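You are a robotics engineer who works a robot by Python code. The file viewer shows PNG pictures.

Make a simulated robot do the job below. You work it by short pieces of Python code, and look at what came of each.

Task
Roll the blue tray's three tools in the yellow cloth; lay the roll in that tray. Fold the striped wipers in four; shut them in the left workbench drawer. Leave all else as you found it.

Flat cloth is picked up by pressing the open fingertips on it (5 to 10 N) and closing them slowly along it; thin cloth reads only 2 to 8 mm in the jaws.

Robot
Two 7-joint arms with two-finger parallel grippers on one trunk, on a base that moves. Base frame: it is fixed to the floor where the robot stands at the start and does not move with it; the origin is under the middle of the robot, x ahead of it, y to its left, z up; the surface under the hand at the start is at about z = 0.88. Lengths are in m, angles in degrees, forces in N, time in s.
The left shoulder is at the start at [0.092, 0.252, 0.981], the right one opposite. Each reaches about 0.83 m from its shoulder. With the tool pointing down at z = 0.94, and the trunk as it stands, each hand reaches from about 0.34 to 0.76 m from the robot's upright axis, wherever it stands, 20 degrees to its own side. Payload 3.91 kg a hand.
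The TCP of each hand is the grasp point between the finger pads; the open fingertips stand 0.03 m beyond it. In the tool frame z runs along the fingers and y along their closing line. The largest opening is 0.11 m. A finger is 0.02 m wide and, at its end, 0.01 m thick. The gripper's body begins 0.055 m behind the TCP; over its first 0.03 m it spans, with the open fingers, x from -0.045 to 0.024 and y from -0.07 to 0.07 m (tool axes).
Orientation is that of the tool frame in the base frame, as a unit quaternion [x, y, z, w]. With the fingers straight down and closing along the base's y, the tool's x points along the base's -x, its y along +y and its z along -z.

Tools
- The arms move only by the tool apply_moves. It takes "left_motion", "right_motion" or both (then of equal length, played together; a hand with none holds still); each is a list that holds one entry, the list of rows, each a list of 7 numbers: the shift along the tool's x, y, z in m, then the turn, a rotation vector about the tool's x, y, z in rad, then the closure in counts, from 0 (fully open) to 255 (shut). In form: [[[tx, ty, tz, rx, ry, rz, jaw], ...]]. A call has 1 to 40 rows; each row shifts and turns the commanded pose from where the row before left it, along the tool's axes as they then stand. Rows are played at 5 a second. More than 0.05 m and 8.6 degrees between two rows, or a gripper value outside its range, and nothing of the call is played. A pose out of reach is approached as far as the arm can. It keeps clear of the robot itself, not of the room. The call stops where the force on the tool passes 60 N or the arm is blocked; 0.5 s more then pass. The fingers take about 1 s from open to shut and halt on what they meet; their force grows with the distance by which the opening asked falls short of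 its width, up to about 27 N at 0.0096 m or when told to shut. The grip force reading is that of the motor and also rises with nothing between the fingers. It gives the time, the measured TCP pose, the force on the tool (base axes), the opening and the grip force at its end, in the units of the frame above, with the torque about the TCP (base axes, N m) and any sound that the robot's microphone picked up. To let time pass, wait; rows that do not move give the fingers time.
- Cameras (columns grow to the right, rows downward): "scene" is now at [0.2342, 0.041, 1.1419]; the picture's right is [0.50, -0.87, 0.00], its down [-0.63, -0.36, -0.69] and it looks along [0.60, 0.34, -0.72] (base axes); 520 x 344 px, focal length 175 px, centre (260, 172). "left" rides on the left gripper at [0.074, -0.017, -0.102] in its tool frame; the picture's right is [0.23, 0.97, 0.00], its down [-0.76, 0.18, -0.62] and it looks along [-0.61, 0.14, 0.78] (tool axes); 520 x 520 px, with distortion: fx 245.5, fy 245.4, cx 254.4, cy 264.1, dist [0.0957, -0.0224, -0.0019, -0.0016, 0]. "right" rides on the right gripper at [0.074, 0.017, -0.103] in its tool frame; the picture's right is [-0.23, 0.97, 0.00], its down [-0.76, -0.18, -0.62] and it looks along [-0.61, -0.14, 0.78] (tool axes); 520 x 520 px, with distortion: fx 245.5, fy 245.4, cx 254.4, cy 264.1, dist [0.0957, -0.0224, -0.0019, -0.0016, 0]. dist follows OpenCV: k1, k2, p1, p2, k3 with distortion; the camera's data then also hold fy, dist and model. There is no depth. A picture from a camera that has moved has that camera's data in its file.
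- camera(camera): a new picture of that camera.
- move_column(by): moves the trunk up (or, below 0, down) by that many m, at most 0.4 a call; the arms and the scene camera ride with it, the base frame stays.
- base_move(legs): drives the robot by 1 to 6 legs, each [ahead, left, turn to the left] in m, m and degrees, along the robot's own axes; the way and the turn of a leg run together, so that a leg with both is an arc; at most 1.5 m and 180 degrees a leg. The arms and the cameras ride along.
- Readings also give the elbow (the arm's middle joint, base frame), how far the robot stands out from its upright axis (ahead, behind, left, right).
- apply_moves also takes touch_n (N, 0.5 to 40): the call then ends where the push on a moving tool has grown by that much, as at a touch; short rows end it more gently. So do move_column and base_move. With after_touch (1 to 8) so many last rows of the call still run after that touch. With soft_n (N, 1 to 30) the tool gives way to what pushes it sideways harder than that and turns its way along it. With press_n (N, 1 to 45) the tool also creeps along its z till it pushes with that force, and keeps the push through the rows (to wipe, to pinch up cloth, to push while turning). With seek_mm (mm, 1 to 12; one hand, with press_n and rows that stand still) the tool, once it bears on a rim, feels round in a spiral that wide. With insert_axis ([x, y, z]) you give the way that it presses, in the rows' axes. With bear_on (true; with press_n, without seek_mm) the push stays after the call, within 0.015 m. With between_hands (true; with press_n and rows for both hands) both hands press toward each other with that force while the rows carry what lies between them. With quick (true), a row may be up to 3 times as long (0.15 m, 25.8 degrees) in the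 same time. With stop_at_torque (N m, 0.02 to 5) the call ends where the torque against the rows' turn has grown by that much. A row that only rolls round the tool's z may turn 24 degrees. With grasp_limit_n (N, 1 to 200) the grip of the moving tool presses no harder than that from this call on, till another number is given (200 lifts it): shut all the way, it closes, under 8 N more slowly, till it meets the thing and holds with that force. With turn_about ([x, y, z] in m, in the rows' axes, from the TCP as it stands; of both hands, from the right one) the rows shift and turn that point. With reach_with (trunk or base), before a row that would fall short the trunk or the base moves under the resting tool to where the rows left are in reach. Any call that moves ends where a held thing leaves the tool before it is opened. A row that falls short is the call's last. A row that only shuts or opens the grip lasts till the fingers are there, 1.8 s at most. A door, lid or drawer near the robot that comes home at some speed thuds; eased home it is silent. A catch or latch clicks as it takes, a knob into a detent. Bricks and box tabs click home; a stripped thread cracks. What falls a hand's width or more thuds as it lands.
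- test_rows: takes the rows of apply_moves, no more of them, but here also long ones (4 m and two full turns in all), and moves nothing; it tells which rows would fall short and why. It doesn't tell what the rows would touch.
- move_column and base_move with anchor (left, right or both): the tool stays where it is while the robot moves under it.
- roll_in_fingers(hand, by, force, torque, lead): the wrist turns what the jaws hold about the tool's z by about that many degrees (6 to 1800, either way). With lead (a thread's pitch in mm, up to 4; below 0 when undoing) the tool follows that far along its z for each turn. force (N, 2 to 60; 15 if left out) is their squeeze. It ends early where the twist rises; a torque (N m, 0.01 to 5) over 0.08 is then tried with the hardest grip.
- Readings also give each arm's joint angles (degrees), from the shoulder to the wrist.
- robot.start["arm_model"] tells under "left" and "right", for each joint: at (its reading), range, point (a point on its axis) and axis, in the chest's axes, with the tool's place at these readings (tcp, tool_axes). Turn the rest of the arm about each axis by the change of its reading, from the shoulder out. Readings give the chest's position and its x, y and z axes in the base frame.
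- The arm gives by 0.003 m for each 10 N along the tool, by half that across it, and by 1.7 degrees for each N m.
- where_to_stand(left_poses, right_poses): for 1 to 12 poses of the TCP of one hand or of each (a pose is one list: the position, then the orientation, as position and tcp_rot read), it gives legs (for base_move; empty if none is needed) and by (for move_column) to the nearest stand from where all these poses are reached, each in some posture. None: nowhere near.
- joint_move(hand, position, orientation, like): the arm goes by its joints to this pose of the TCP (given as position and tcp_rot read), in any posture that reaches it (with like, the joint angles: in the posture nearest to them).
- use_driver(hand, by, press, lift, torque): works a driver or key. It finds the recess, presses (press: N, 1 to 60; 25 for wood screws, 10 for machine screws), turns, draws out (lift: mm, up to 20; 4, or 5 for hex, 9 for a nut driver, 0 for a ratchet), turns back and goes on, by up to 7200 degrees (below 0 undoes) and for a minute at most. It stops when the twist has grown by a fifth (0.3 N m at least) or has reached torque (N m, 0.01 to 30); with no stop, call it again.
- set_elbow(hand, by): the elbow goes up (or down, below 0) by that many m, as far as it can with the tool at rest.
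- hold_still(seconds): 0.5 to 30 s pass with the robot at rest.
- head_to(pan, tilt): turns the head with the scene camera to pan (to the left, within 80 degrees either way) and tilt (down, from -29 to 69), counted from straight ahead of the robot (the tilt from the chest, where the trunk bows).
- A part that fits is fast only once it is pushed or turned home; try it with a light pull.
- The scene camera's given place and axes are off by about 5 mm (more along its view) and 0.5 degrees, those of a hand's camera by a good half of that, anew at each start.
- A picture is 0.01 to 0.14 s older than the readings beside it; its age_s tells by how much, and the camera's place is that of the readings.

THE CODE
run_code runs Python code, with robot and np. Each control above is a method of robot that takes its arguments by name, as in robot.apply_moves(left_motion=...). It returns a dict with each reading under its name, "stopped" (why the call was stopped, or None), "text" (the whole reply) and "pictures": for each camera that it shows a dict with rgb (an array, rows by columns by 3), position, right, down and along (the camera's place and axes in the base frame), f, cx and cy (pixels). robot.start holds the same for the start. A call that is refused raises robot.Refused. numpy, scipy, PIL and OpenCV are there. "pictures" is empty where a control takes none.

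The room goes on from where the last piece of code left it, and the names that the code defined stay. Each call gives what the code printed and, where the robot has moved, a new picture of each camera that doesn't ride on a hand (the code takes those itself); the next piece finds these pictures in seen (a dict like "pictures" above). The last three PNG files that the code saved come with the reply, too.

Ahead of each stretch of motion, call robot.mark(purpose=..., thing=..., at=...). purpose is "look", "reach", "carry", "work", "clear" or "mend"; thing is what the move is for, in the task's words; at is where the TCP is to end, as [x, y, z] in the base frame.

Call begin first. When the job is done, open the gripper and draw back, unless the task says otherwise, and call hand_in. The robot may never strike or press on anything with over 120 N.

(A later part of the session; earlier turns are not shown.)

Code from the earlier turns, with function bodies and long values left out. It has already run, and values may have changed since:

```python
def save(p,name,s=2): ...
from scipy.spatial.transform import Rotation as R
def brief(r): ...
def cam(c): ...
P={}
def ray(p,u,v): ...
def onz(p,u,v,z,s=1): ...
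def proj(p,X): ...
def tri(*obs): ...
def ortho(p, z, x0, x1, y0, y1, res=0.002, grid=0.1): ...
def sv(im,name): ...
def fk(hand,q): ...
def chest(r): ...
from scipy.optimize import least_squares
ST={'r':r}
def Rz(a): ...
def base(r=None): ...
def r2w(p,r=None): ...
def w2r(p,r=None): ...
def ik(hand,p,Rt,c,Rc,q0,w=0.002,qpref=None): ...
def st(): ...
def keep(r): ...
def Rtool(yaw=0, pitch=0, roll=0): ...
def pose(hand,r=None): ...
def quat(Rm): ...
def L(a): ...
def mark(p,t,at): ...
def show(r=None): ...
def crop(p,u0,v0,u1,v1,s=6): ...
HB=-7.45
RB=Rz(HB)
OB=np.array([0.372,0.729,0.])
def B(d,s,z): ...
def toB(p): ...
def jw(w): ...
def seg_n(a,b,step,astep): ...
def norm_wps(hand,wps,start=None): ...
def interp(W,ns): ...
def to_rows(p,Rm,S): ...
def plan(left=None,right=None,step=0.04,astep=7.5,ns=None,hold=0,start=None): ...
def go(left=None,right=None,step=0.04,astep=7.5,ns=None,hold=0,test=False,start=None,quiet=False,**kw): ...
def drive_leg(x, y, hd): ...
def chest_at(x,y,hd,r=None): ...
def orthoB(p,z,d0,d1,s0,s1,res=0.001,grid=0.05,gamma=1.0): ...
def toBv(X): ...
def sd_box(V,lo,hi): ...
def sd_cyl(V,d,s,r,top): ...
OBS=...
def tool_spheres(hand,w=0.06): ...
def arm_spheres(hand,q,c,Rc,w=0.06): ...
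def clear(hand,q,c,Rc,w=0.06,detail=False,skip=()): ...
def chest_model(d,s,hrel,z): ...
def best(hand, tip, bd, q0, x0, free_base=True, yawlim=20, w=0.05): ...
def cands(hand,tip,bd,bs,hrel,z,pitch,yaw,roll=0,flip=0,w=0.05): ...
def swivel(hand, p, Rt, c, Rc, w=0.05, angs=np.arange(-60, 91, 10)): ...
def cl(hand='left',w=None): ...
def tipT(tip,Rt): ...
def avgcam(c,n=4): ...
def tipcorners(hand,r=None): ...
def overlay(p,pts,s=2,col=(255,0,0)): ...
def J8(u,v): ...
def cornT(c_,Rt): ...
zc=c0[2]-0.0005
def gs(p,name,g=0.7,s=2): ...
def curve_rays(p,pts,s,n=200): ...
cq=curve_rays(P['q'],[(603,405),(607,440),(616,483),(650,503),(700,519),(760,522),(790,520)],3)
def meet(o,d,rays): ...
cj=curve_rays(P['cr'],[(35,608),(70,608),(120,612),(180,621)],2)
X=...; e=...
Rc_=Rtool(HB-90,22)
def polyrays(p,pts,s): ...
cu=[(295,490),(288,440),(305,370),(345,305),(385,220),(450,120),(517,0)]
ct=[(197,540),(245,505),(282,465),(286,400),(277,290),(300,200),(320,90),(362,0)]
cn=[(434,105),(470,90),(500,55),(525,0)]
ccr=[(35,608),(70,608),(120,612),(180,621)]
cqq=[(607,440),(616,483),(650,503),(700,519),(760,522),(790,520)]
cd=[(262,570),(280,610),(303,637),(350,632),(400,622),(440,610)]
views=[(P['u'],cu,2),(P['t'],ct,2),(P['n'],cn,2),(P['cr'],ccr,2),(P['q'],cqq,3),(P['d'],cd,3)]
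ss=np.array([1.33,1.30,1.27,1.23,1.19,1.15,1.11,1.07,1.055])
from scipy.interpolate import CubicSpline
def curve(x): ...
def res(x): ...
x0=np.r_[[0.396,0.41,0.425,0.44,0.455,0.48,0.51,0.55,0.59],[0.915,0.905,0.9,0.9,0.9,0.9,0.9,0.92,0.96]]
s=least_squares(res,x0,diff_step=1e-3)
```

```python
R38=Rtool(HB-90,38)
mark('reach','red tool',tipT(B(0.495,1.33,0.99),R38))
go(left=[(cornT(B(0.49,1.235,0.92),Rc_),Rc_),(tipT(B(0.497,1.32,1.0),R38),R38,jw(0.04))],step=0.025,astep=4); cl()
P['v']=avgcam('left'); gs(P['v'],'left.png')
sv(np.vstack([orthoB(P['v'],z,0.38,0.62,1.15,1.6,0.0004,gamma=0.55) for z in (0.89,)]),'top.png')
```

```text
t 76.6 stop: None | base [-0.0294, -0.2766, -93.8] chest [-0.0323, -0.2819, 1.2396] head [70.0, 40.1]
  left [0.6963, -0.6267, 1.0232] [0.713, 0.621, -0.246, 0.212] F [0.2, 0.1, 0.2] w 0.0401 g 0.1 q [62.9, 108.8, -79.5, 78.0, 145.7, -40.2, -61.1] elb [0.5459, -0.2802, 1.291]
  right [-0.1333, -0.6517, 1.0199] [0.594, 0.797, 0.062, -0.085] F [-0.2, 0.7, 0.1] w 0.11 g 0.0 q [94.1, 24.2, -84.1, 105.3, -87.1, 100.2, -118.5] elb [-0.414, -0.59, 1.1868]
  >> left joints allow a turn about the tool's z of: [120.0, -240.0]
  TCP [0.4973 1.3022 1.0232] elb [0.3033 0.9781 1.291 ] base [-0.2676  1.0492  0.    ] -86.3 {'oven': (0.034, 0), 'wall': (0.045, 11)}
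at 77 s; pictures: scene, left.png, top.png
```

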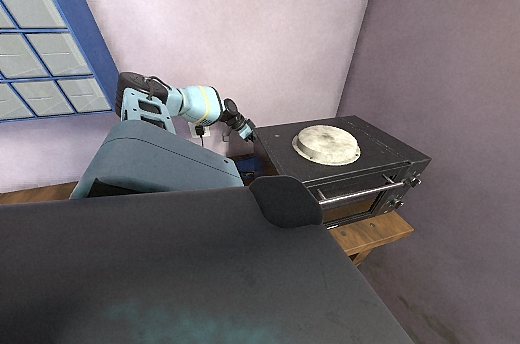

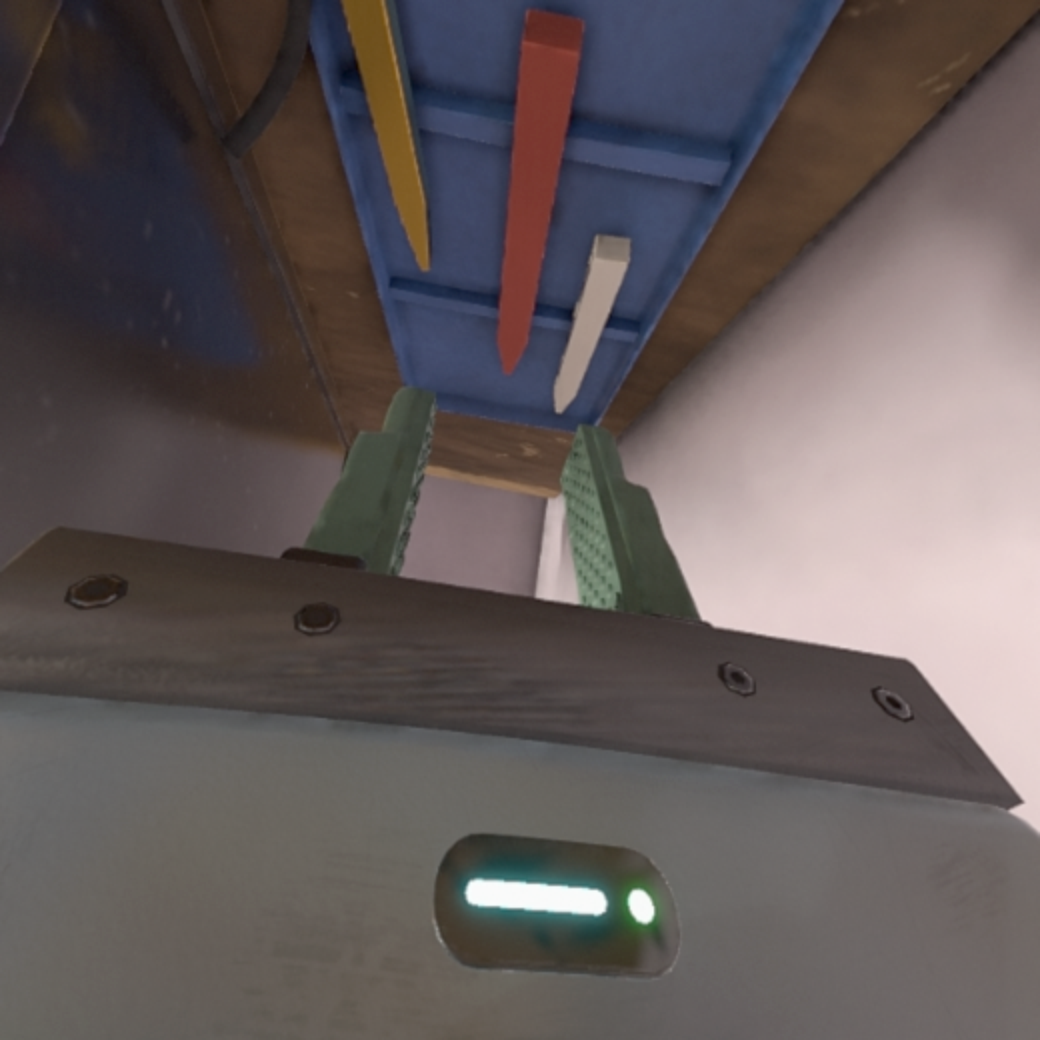

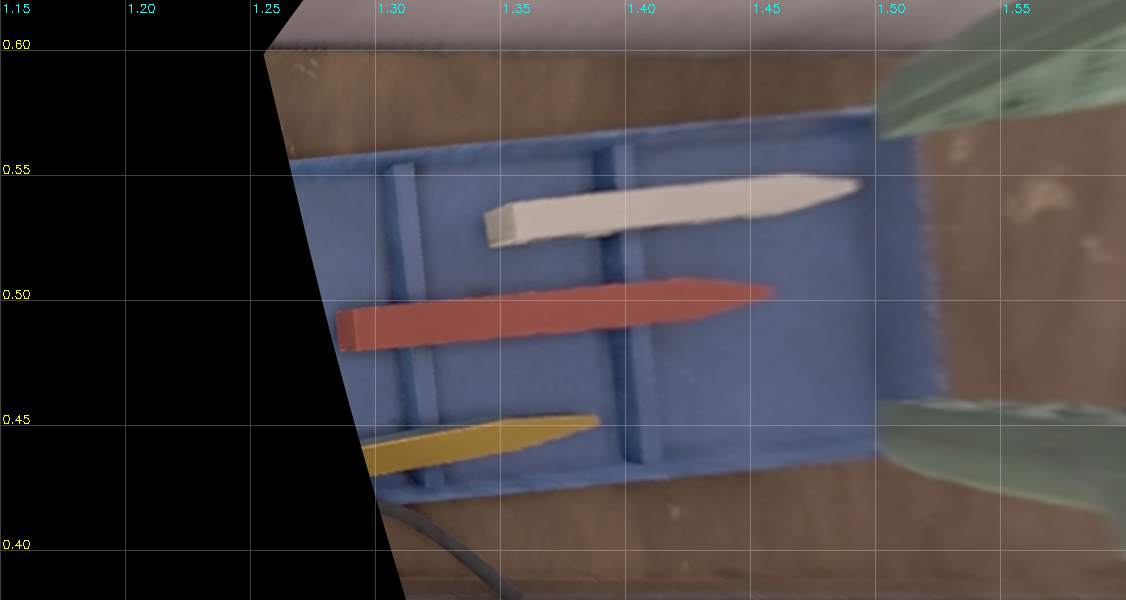

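```python
ims=[]
for k,boxes in (('il',[(125,165,170,230),(320,210,365,275)]),('ir',[(140,215,185,280),(340,175,385,240)])):
    for b in boxes:
        a=crop(P[k],*b,8); ims.append((255*(a/255.)**0.6).astype(np.uint8))
row1=np.hstack(ims); ims=[]
for k,boxes in (('cl',[(125,165,170,230),(320,210,365,275)]),('cr',[(140,215,185,280),(340,175,385,240)])):
    for b in boxes:
        a=crop(P[k],*b,8); ims.append((255*(a/255.)**0.6).astype(np.uint8))
sv(np.vstack([row1,np.hstack(ims)]),'c1.png')
r=ST['r']
for h,k in (('left','v'),('right',None)):
    p=P[k] if k else cam('right'); tp,Rt=pose(h)
    print(h,Rt.T@(p['position']-tp),Rt.T@p['right'],Rt.T@p['along'])
    print(proj(p,np.array([tp+Rt@np.array([x,sg*0.055,0.03]) for sg in (-1,1) for x in (0.01,-0.01)])))
```

```text
left [ 0.0736 -0.0171 -0.1023] [0.227  0.974  0.0007] [-0.6072  0.1409  0.782 ]
[[160.2003 189.0313]
 [160.7605 221.0961]
 [345.7187 229.2968]
 [331.7189 254.9811]]
right [ 0.0735  0.0171 -0.1024] [-0.2283  0.9737 -0.001 ] [-0.6073 -0.1416  0.7817]
[[162.8969 229.1277]
 [177.0245 254.8543]
 [348.2833 188.8184]
 [347.8041 220.8315]]
at 77 s; pictures: c1.png
```

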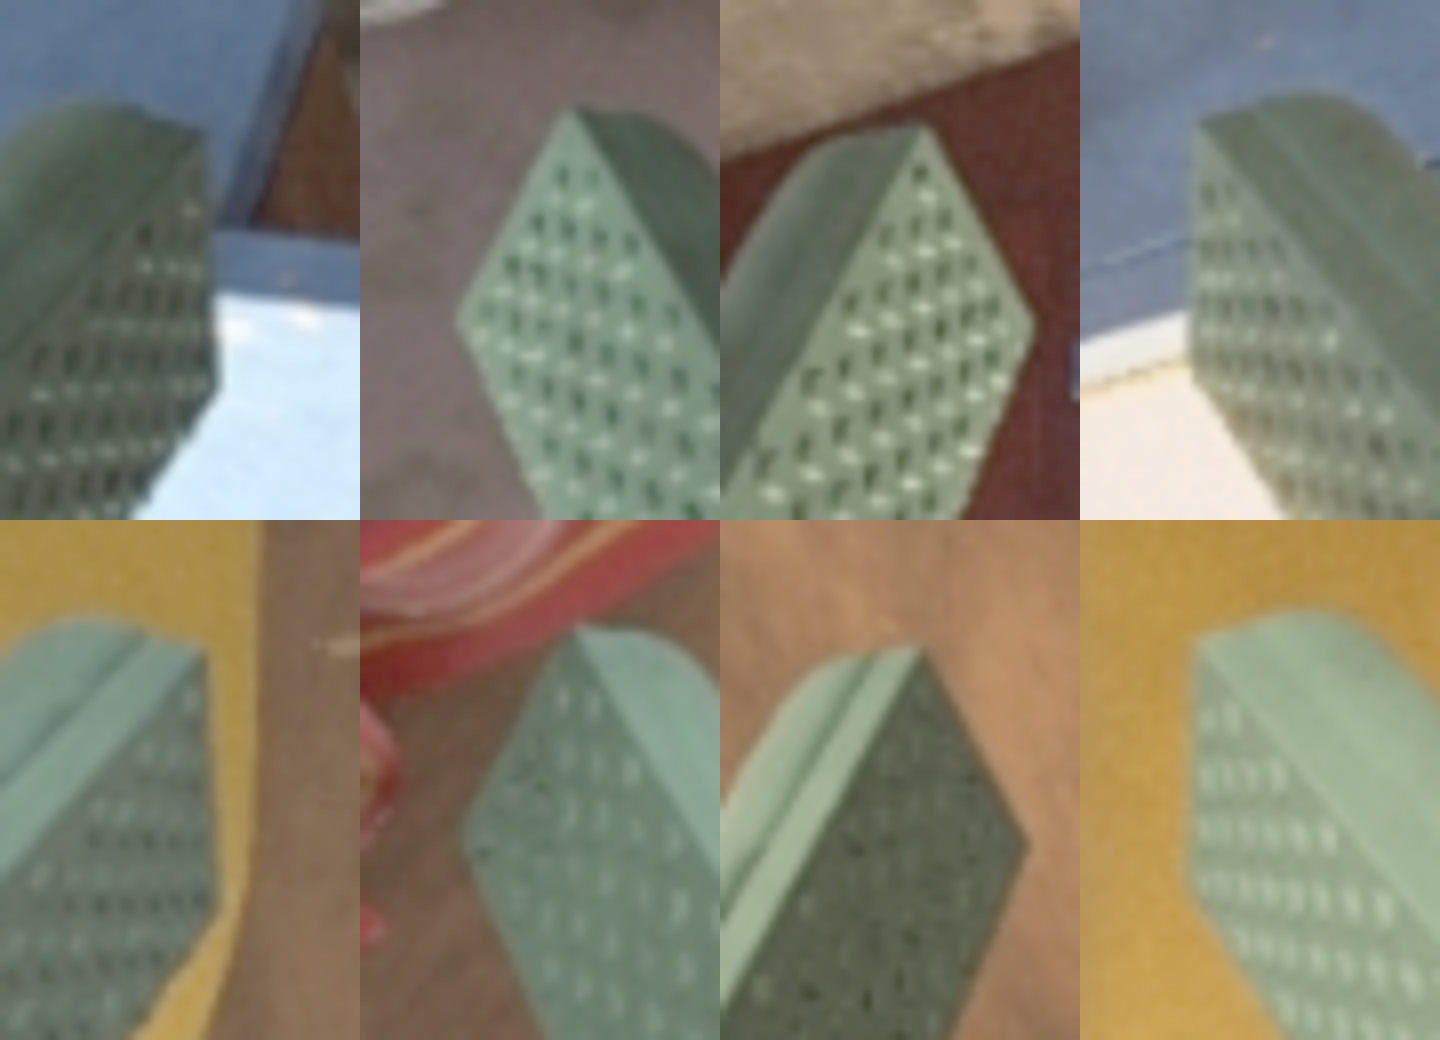

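```python
obs={'left':np.array([(150.25,180.75),(152.0,213.25),(346.25,222.6),(331.5,249.5)]),'right':np.array([(164.75,230),(178.9,255.1),(354.25,189.5),(353.25,219.75)])}
CT={}
for h,p in (('left',P['v']),('right',cam('right'))):
    tp,Rt=pose(h); CT[h]=dict(p,position=Rt.T@(p['position']-tp),right=Rt.T@p['right'],down=Rt.T@p['down'],along=Rt.T@p['along'])
def corr(p,x):
    A=np.stack([p['right'],p['down'],p['along']],1); A2=A@R.from_rotvec(x[3:6]).as_matrix()
    return dict(p,position=p['position']+A@x[:3],right=A2[:,0],down=A2[:,1],along=A2[:,2])
def f(x):
    out=[]
    for i,h in enumerate(('left','right')):
        pts=np.array([[xx,sg*(0.055+x[12]),0.03] for sg in (-1,1) for xx in (0.01,-0.01)])
        out+=list((proj(corr(CT[h],x[6*i:6*i+6]),pts)-obs[h]).ravel()/0.6)+list(x[6*i:6*i+3]/0.003)+list(x[6*i+3:6*i+6]/0.006)
    return np.array(out+[x[12]/0.002])
s=least_squares(f,np.zeros(13)); print(s.x, s.fun.round(1))
CORR={'left':s.x[:6],'right':s.x[6:12]}
def cam(c):
    p=robot.camera(camera=c)['pictures'][c]; return corr(p,CORR[c]) if c in CORR else p
for k in ['cl','fl','il','jl','kl','ml','n','p','r','s','t','u','v']: P[k]=corr(P[k],CORR['left'])
for k in ['cr','fr','ir','jr','mr','o']: P[k]=corr(P[k],CORR['right'])
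sv(np.vstack([orthoB(P['v'],z,0.38,0.62,1.25,1.55,0.0004,gamma=0.55,grid=0.02) for z in (0.898,)]),'top.png')
rows=[]
for z in (0.88,0.895):
    rows.append(np.hstack([orthoB(P[k],z,0.39,0.59,1.33,1.56,0.00045,gamma=0.55) for k in 'npr']))
sv(np.vstack(rows),'c1.png')
```

```text
[ 0.0022  0.0034  0.0014 -0.003   0.0002  0.0033 -0.002   0.0001 -0.0026
 -0.001  -0.0008 -0.      0.002 ] [ 0.2 -0.8 -0.   0.7 -0.6  0.6  0.5 -0.3  0.7  1.1  0.5 -0.5  0.   0.5
  0.3 -0.  -0.4  0.1 -0.1 -1.1 -0.   1.1 -0.7  0.  -0.9 -0.2 -0.1 -0.
  1. ]
at 77 s; pictures: top.png, c1.png
```

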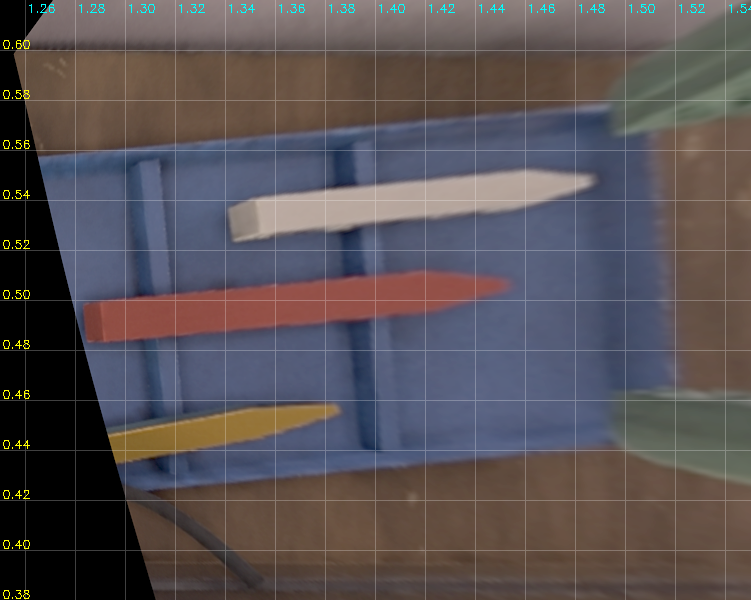

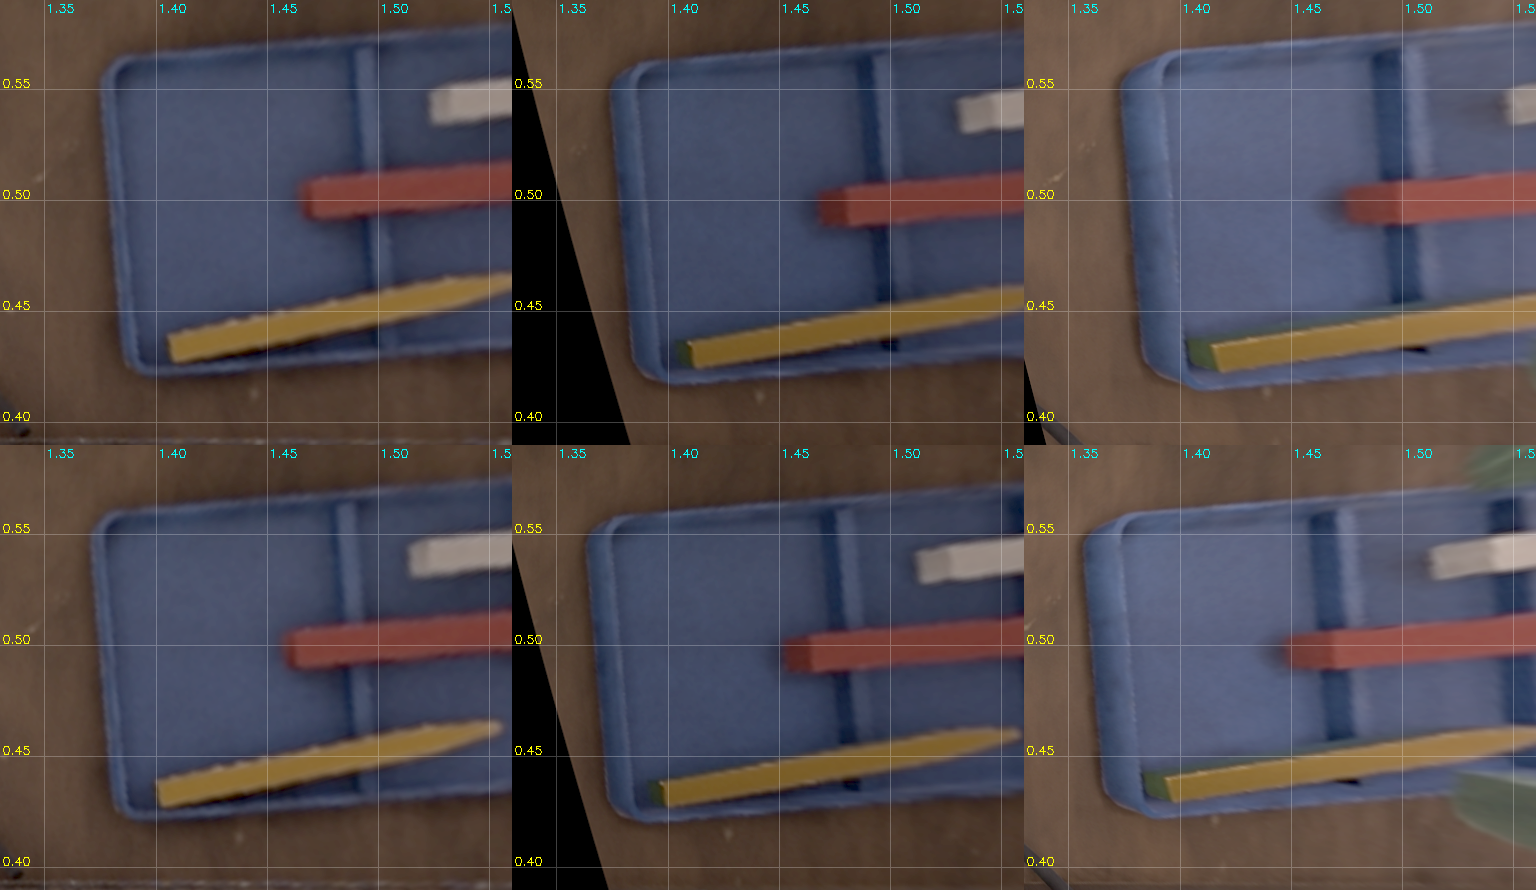

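```python
Rg=Rtool(HB-87,38,0)
def chk(tip,Rt,w=0.03,bs=None):
    c,Rc=chest(ST['r']); o_=swivel('left',tipT(tip,Rt),Rt,c,Rc,w,angs=[10,20,30,40,50])
    print([(int(a),round(float(m),3),who) for a,m,who,j,e,D in o_] if o_ else None)
OBS['oven']=lambda V:sd_box(V,(0.08,1.26,0.5),(0.394,1.71,1.137)); OBS['wall']=lambda V:0.62-V[:,0]
OBS['tray']=lambda V:sd_box(V,(0.415,1.2,0.5),(0.58,1.53,0.895))
chk(B(0.498,1.362,0.891),Rg)
mark('reach','red tool',cornT(B(0.498,1.353,0.885),Rg))
go(left=[(cornT(B(0.498,1.35,0.925),Rg),Rg,jw(0.024))],step=0.02); cl()
P['w']=avgcam('left'); gs(P['w'],'left.png')
sv(orthoB(P['w'],0.898,0.42,0.6,1.27,1.5,0.0003,gamma=0.55,grid=0.02),'top.png')
```

```text
[(10, 0.027, ('oven', 7)), (20, 0.027, ('oven', 7)), (30, 0.027, ('oven', 7)), (40, 0.027, ('oven', 7)), (50, 0.026, ('oven', 19))]
t 77.9 stop: None | base [-0.0294, -0.2766, -93.8] chest [-0.0322, -0.2819, 1.2397] head [70.0, 40.1]
  left [0.6915, -0.6645, 0.9539] [0.692, 0.643, -0.239, 0.222] F [-0.1, -0.1, 0.2] w 0.0241 g 0.1 q [62.0, 99.2, -83.8, 73.1, 146.6, -31.1, -59.9] elb [0.5518, -0.3218, 1.253]
  right [-0.1333, -0.6517, 1.0199] [0.594, 0.797, 0.062, -0.085] F [0.0, 0.8, -0.3] w 0.11 g 0.0 q [94.1, 24.2, -84.1, 105.3, -87.1, 100.2, -118.5] elb [-0.414, -0.59, 1.1868]
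  >> left joints allow a turn about the tool's z of: [120.0, -240.0]
  TCP [0.4975 1.3403 0.9539] elb [0.3145 1.0186 1.253 ] base [-0.2676  1.0492  0.    ] -86.3 {'oven': (0.027, 7), 'wall': (0.052, 4), 'tray': (0.059, 18)}
at 78 s; pictures: scene, left.png, top.png
```

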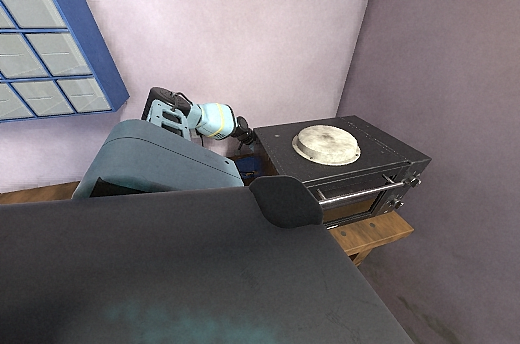

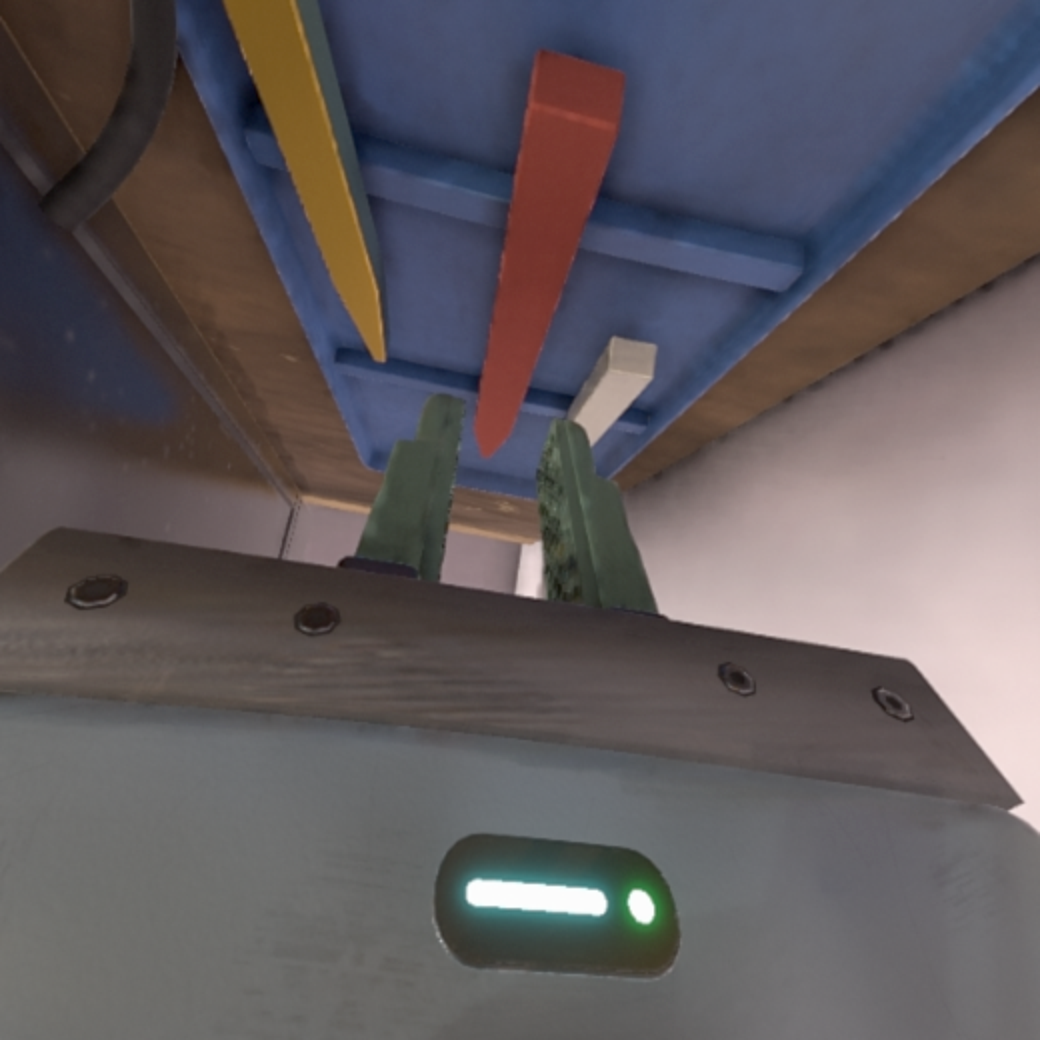

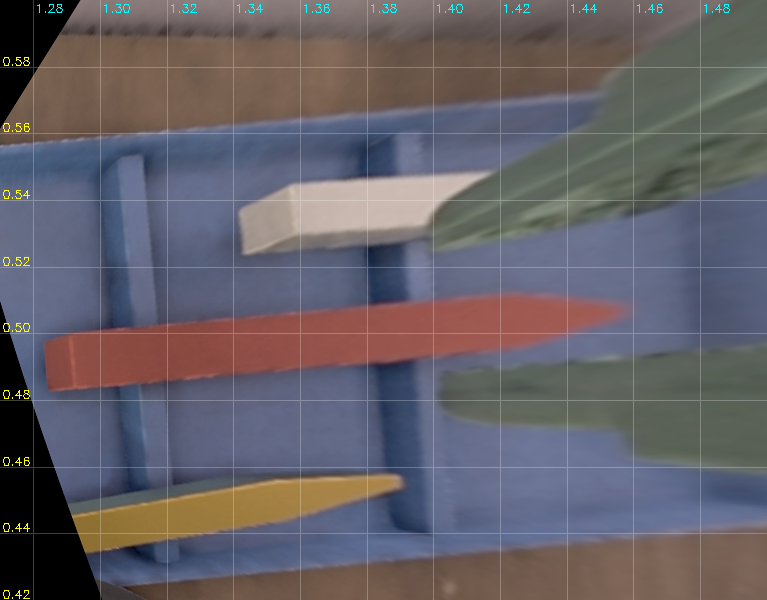

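```python
go(left=[(cornT(B(0.498,1.356,0.8855),Rg),Rg)],step=0.008,touch_n=4); cl()
go(left=[(None,None,255)],hold=3)
P['x']=cam('left'); gs(P['x'],'left.png')
```

```text
t 79.9 stop: None | base [-0.0294, -0.2766, -93.8] chest [-0.0323, -0.2818, 1.2397] head [70.0, 40.1]
  left [0.6906, -0.6686, 0.9161] [0.695, 0.64, -0.24, 0.221] F [0.3, 0.0, -0.1] w 0.0241 g 0.0 q [62.4, 94.7, -88.8, 68.7, 154.6, -29.1, -68.1] elb [0.5513, -0.3401, 1.2339]
  right [-0.1333, -0.6516, 1.0199] [0.594, 0.797, 0.062, -0.085] F [-0.1, 0.7, -0.2] w 0.11 g 0.0 q [94.1, 24.2, -84.1, 105.2, -87.1, 100.2, -118.5] elb [-0.414, -0.59, 1.1868]
  >> left joints allow a turn about the tool's z of: [100.0, -240.0]
  TCP [0.4971 1.3445 0.9161] elb [0.3164 1.0368 1.2339] base [-0.2676  1.0492  0.    ] -86.3 {'oven': (0.028, 7), 'wall': (0.052, 4), 'bench': (0.036, 16), 'tray': (0.021, 16)}
t 81.1 stop: None | base [-0.0294, -0.2766, -93.8] chest [-0.0322, -0.2818, 1.2396] head [70.0, 40.1]
  left [0.6907, -0.6688, 0.916] [0.695, 0.64, -0.24, 0.221] F [0.2, 0.1, -0.1] w 0.015 g 27.2 q [62.4, 94.7, -88.8, 68.7, 154.6, -29.1, -68.1] elb [0.5513, -0.3401, 1.2339]
  right [-0.1333, -0.6516, 1.0198] [0.594, 0.797, 0.062, -0.085] F [0.0, 0.7, -0.2] w 0.11 g 0.1 q [94.1, 24.2, -84.1, 105.2, -87.1, 100.2, -118.5] elb [-0.414, -0.59, 1.1868]
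  >> left joints allow a turn about the tool's z of: [100.0, -240.0]
at 81 s; pictures: scene, left.png
```

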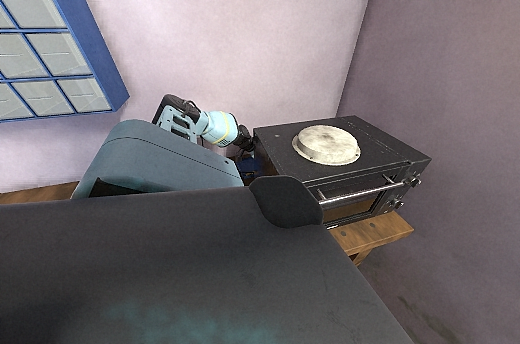

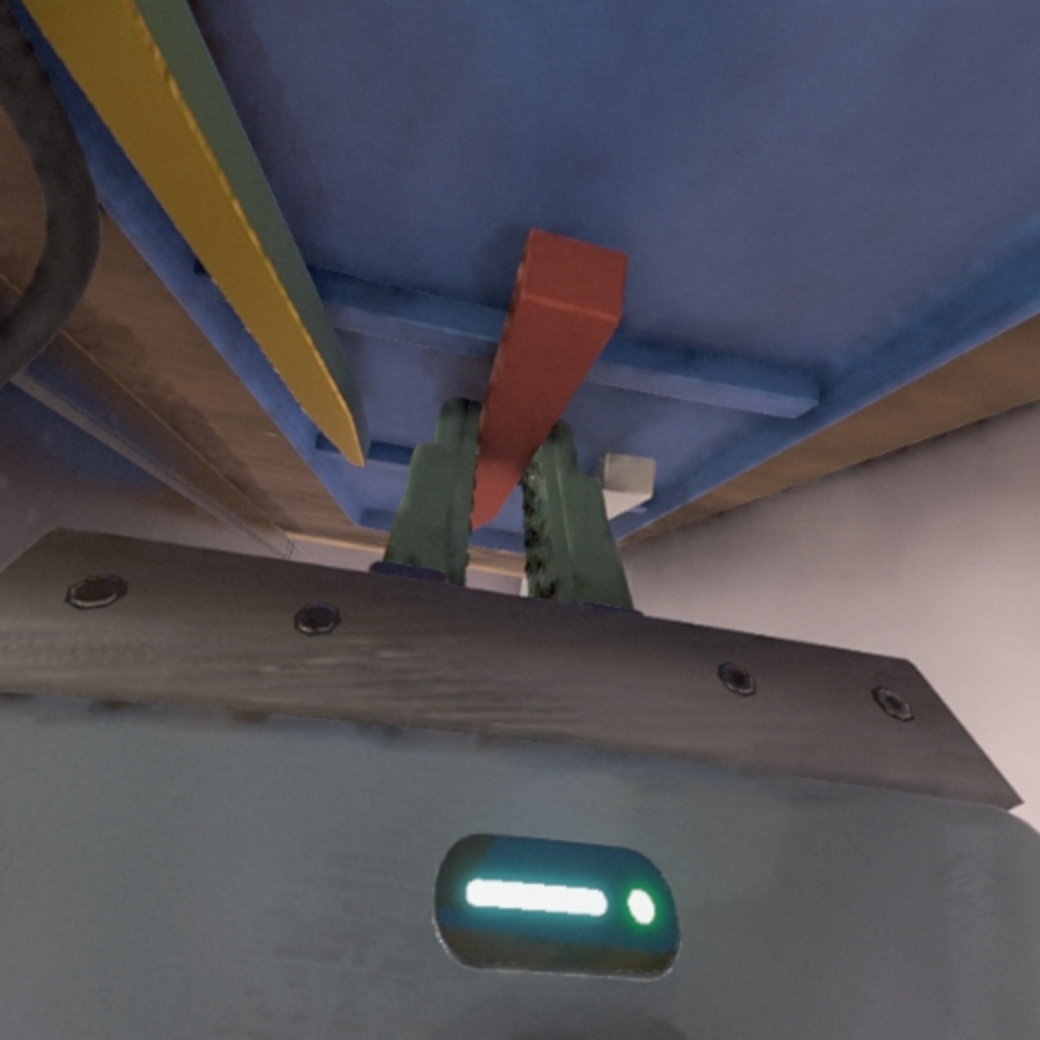

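```python
F0=np.array(ST['r']['left_force'])
Rcarry=Rtool(HB-95,30)
mark('carry','red tool',B(0.13,0.48,0.92))
o,Rb,h=base()
go(left=[(cornT(B(0.497,1.345,0.93),Rg),Rg),(cornT(B(0.495,1.29,1.05),Rg),Rg)],step=0.025); cl()
P['y']=cam('left'); gs(P['y'],'left.png'); print(np.array(ST['r']['left_force'])-F0)
```

```text
t 83.3 stop: None | base [-0.0294, -0.2766, -93.8] chest [-0.0321, -0.282, 1.2396] head [70.0, 40.1]
  left [0.696, -0.6039, 1.0789] [0.692, 0.644, -0.239, 0.222] F [0.2, 0.0, -0.3] w 0.015 g 27.1 q [61.8, 116.9, -74.7, 84.3, 142.8, -41.6, -53.1] elb [0.533, -0.2492, 1.3239]
  right [-0.1331, -0.6517, 1.0197] [0.594, 0.797, 0.062, -0.085] F [0.2, 0.5, -0.3] w 0.11 g 0.1 q [94.1, 24.2, -84.1, 105.2, -87.1, 100.2, -118.5] elb [-0.4132, -0.5901, 1.1869]
  >> left joints allow a turn about the tool's z of: [130.0, -240.0]
  TCP [0.4941 1.2796 1.0789] elb [0.2865 0.9491 1.3239] base [-0.2676  1.0492  0.    ] -86.3 {'oven': (0.03, 0), 'wall': (0.055, 4)}
[ 0.  -0.1 -0.2]
at 83 s; pictures: scene, left.png
```

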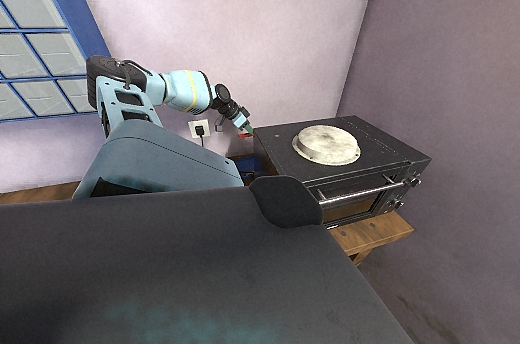

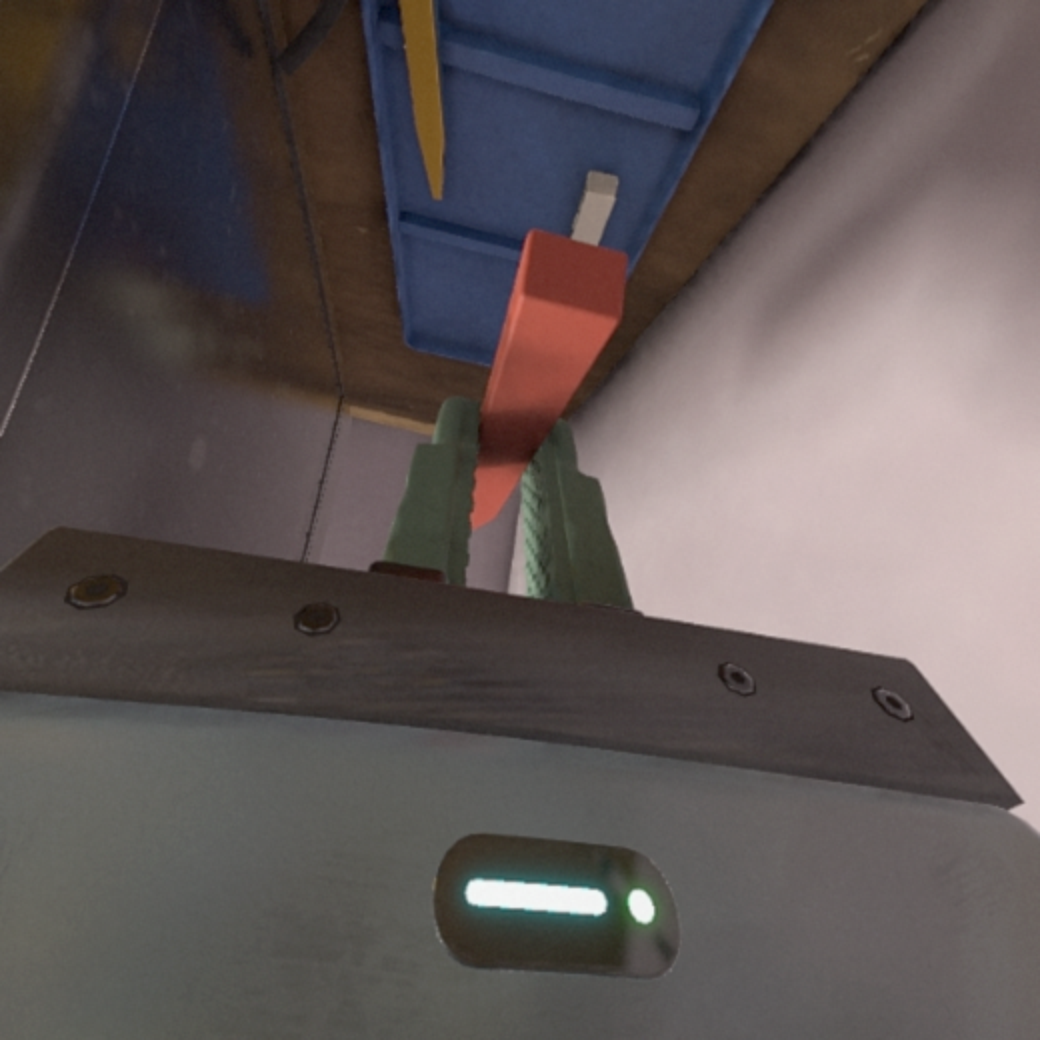

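```python
o,Rb,h=base()
DL=lambda: (r2w((0.28,0.43,1.22)),Rtool(base()[2]-25,30))
DR=lambda: (r2w((0.34,-0.26,1.22)),Rtool(base()[2]+10,5))
wl=[(B(0.47,1.25,1.21),Rg),DL()]; wr=[(r2w((0.37,-0.14,1.1)),Rtool(h+17,-6)),DR()]
go(left=wl,right=wr,test=True)
go(left=wl,right=wr); cl(); print(w2r(ST['r']['right_elbow']),w2r(ST['r']['left_elbow']))
```

```text
12 rows: every row is in reach
t 86.2 stop: None | base [-0.0293, -0.2766, -93.8] chest [-0.0315, -0.2819, 1.2397] head [70.0, 40.1]
  left [0.3815, -0.5836, 1.2199] [0.831, 0.492, -0.221, 0.134] F [0.2, 0.3, -0.5] w 0.015 g 26.9 q [61.5, 130.9, -35.9, 132.3, 129.0, -56.8, -14.5] elb [0.489, -0.1979, 1.3899]
  right [-0.3109, -0.5988, 1.2207] [0.666, 0.745, -0.028, 0.033] F [0.3, -0.1, -0.2] w 0.11 g 0.0 q [119.1, 59.8, -72.7, 125.8, -68.9, 106.9, -119.6] elb [-0.5689, -0.4509, 1.2949]
  >> left joints allow a turn about the tool's z of: [170.0, -200.0]
  >> right joints allow a turn about the tool's z of: [300.0, -50.0]
  TCP [0.1796 1.3003 1.2199] elb [0.2362 0.9039 1.3899] base [-0.2675  1.0491  0.    ] -86.3 {}
[ 0.2097 -0.5269  1.2949] [-0.1129  0.5119  1.3899]
at 86 s; pictures: scene
```

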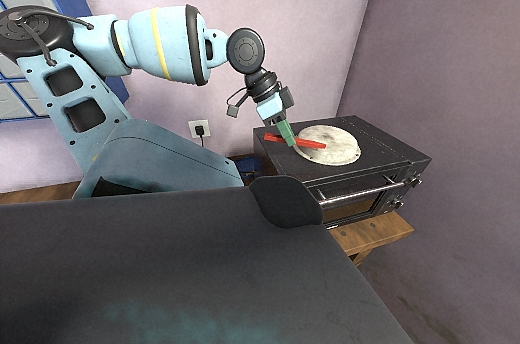

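```python
def legs_to(*stands):
    o,Rb,h=base(); out=[]
    for d_,s_,hr in stands:
        T=B(d_,s_,0); hd=HB+hr; d=Rb.T@(T-o); th=np.radians((hd-h+180)%360-180)
        V=np.eye(2) if abs(th)<1e-4 else np.array([[np.sin(th),-(1-np.cos(th))],[1-np.cos(th),np.sin(th)]])/th
        v=np.linalg.solve(V,d[:2]); out.append([float(v[0]),float(v[1]),float(np.degrees(th))]); o,Rb,h=T,Rz(hd),hd
    return out
def drive(*stands,**kw):
    r=keep(robot.base_move(legs=legs_to(*stands),**kw)); show(); print('  base',toB(base()[0]),round(base()[2]-HB,1)); return r
drive((-0.32,0.77,-45),(-0.27,0.46,0))
keep(robot.head_to(pan=0,tilt=52))
P['A']=avgcam('scene'); save(P['A'],'a.png',3)
P['Al']=cam('left'); P['Ar']=avgcam('right'); save(P['Ar'],'right.png')
sv(np.hstack([orthoB(P['A'],0.88,-0.05,0.65,-0.05,0.95,0.00125),orthoB(P['Ar'],0.88,-0.05,0.65,-0.05,0.95,0.00125)]),'top.png')
```

```text
t 91.6 stop: None | base [0.0449, 0.3035, -8.0] chest [0.0492, 0.301, 1.2394] head [70.0, 40.1]
  left [0.3818, 0.6898, 1.2205] [0.276, 0.926, -0.071, 0.249] F [-0.2, 0.1, -0.3] w 0.015 g 27.2 q [61.5, 130.9, -35.9, 132.2, 129.0, -56.8, -14.5] elb [0.0051, 0.8279, 1.3903]
  right [0.3434, -0.0024, 1.2199] [-0.017, 0.999, 0.002, 0.043] F [0.1, 0.0, 0.0] w 0.11 g 0.0 q [119.1, 59.8, -72.7, 125.9, -68.9, 107.0, -119.6] elb [0.1769, -0.2461, 1.2951]
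  base [-0.2692  0.4643  0.    ] -0.5
at 93 s; pictures: scene, a.png, right.png, top.png
```

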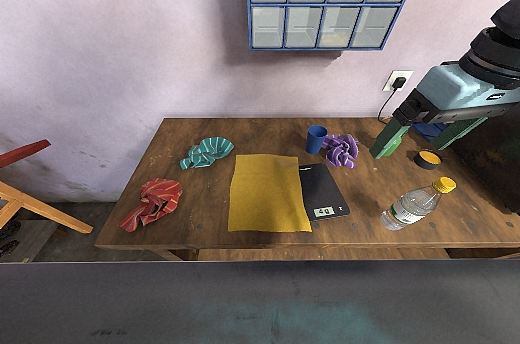

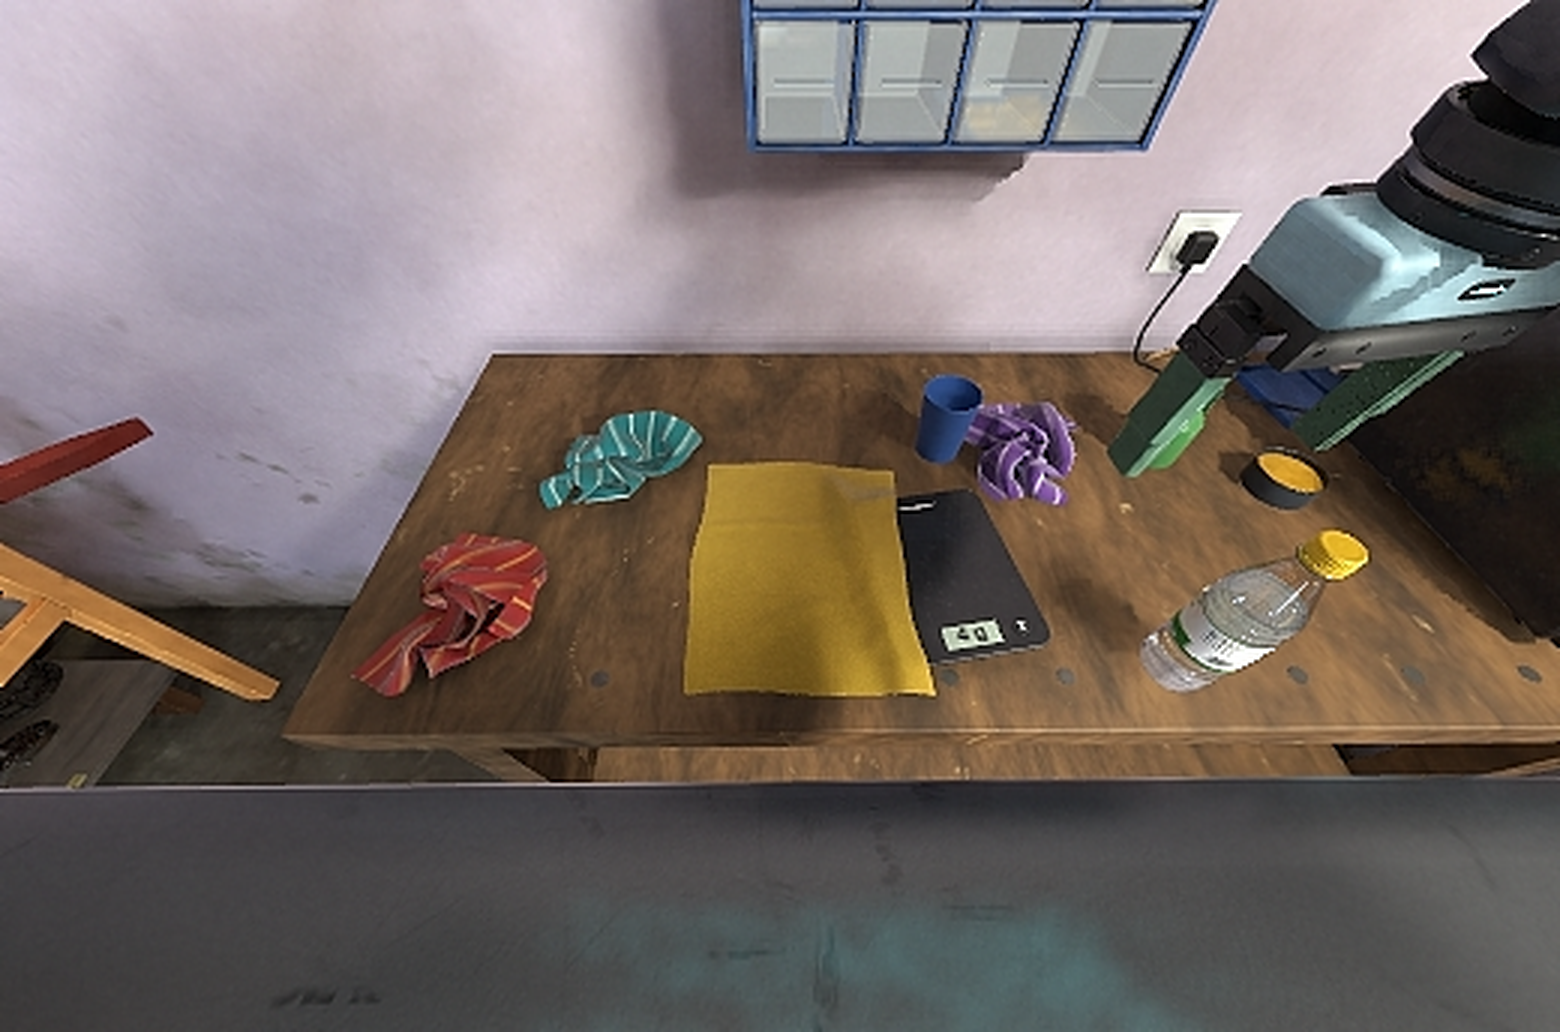

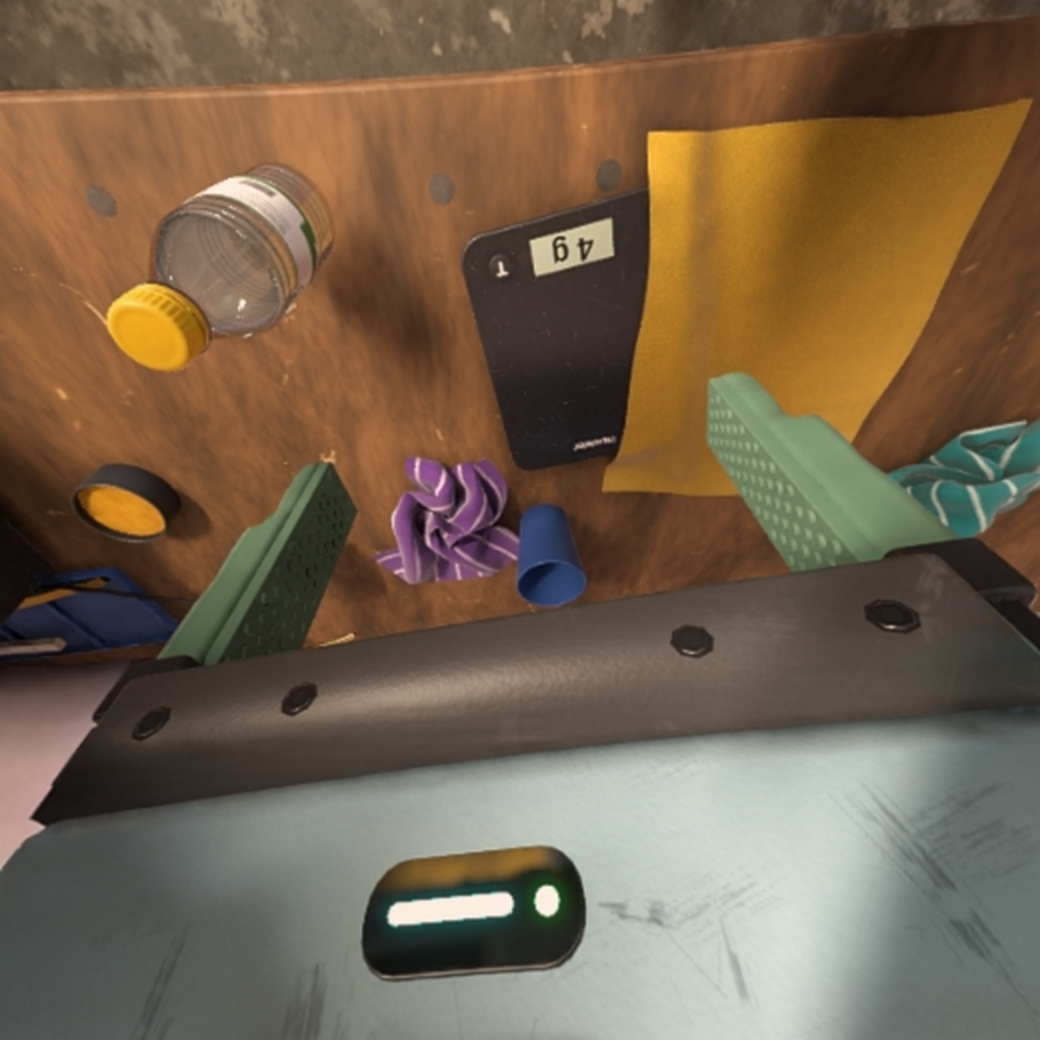

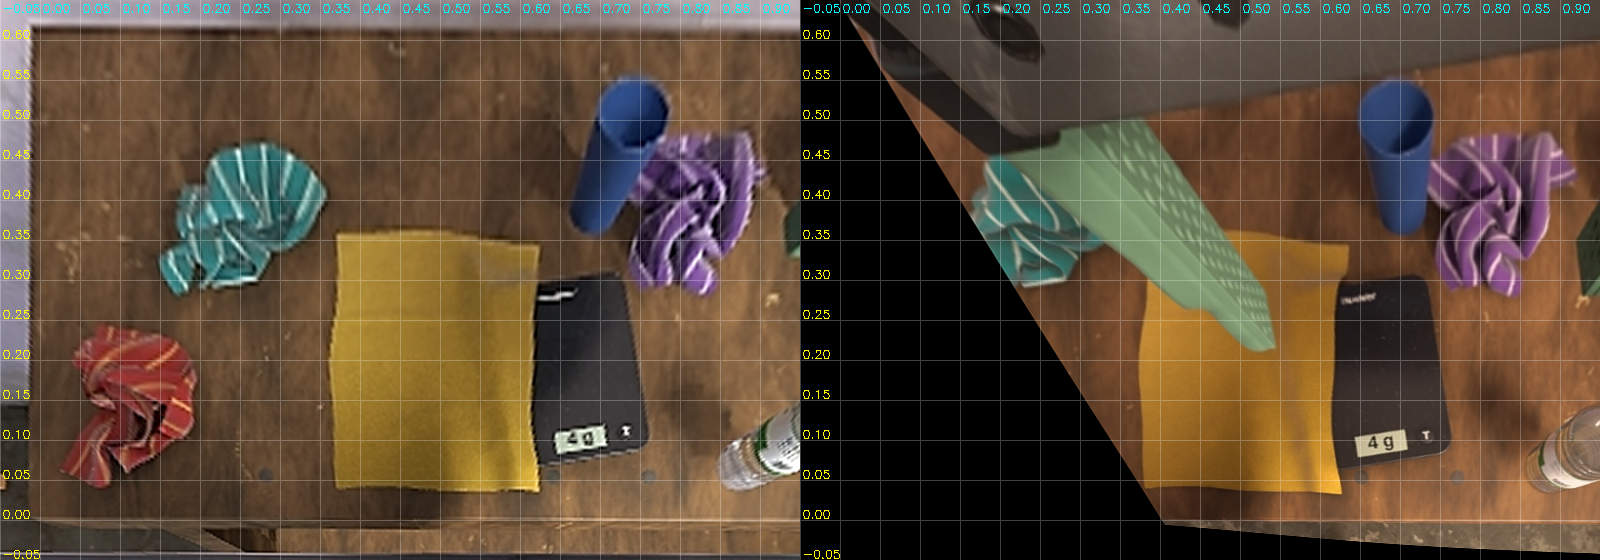

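```python
def T(d,s,z): return B(d,s,z+0.03)   # TCP for upright tool with tips at height z
Rm90=Rtool(HB-90,0)
wr=[(T(0.15,0.55,1.08),Rtool(HB-45,0)),(T(0.19,0.395,0.90),Rm90)]
go(right=wr,test=True)
c,Rc=chest(ST['r']); q=ST['r']['right_joint angles']
for w in wr:
    q,e,a=ik('right',w[0],w[1],c,Rc,q); print(q.round(0),e,toB(c+Rc@fk('right',q)[2][3]),clear('right',q,c,Rc,0.11,True))
```

```text
15 rows: every row is in reach
[110.  27. -86. 105. -83.  95. -57.] 1.597453655823305e-07 [0.0595 0.8437 1.2707] {}
[ 93.  -2. -96.  71. -98.  81. -16.] 1.569243125547687e-07 [0.078  0.6781 1.1712] {'bench': (0.053, 18)}
at 93 s; pictures: scene
```

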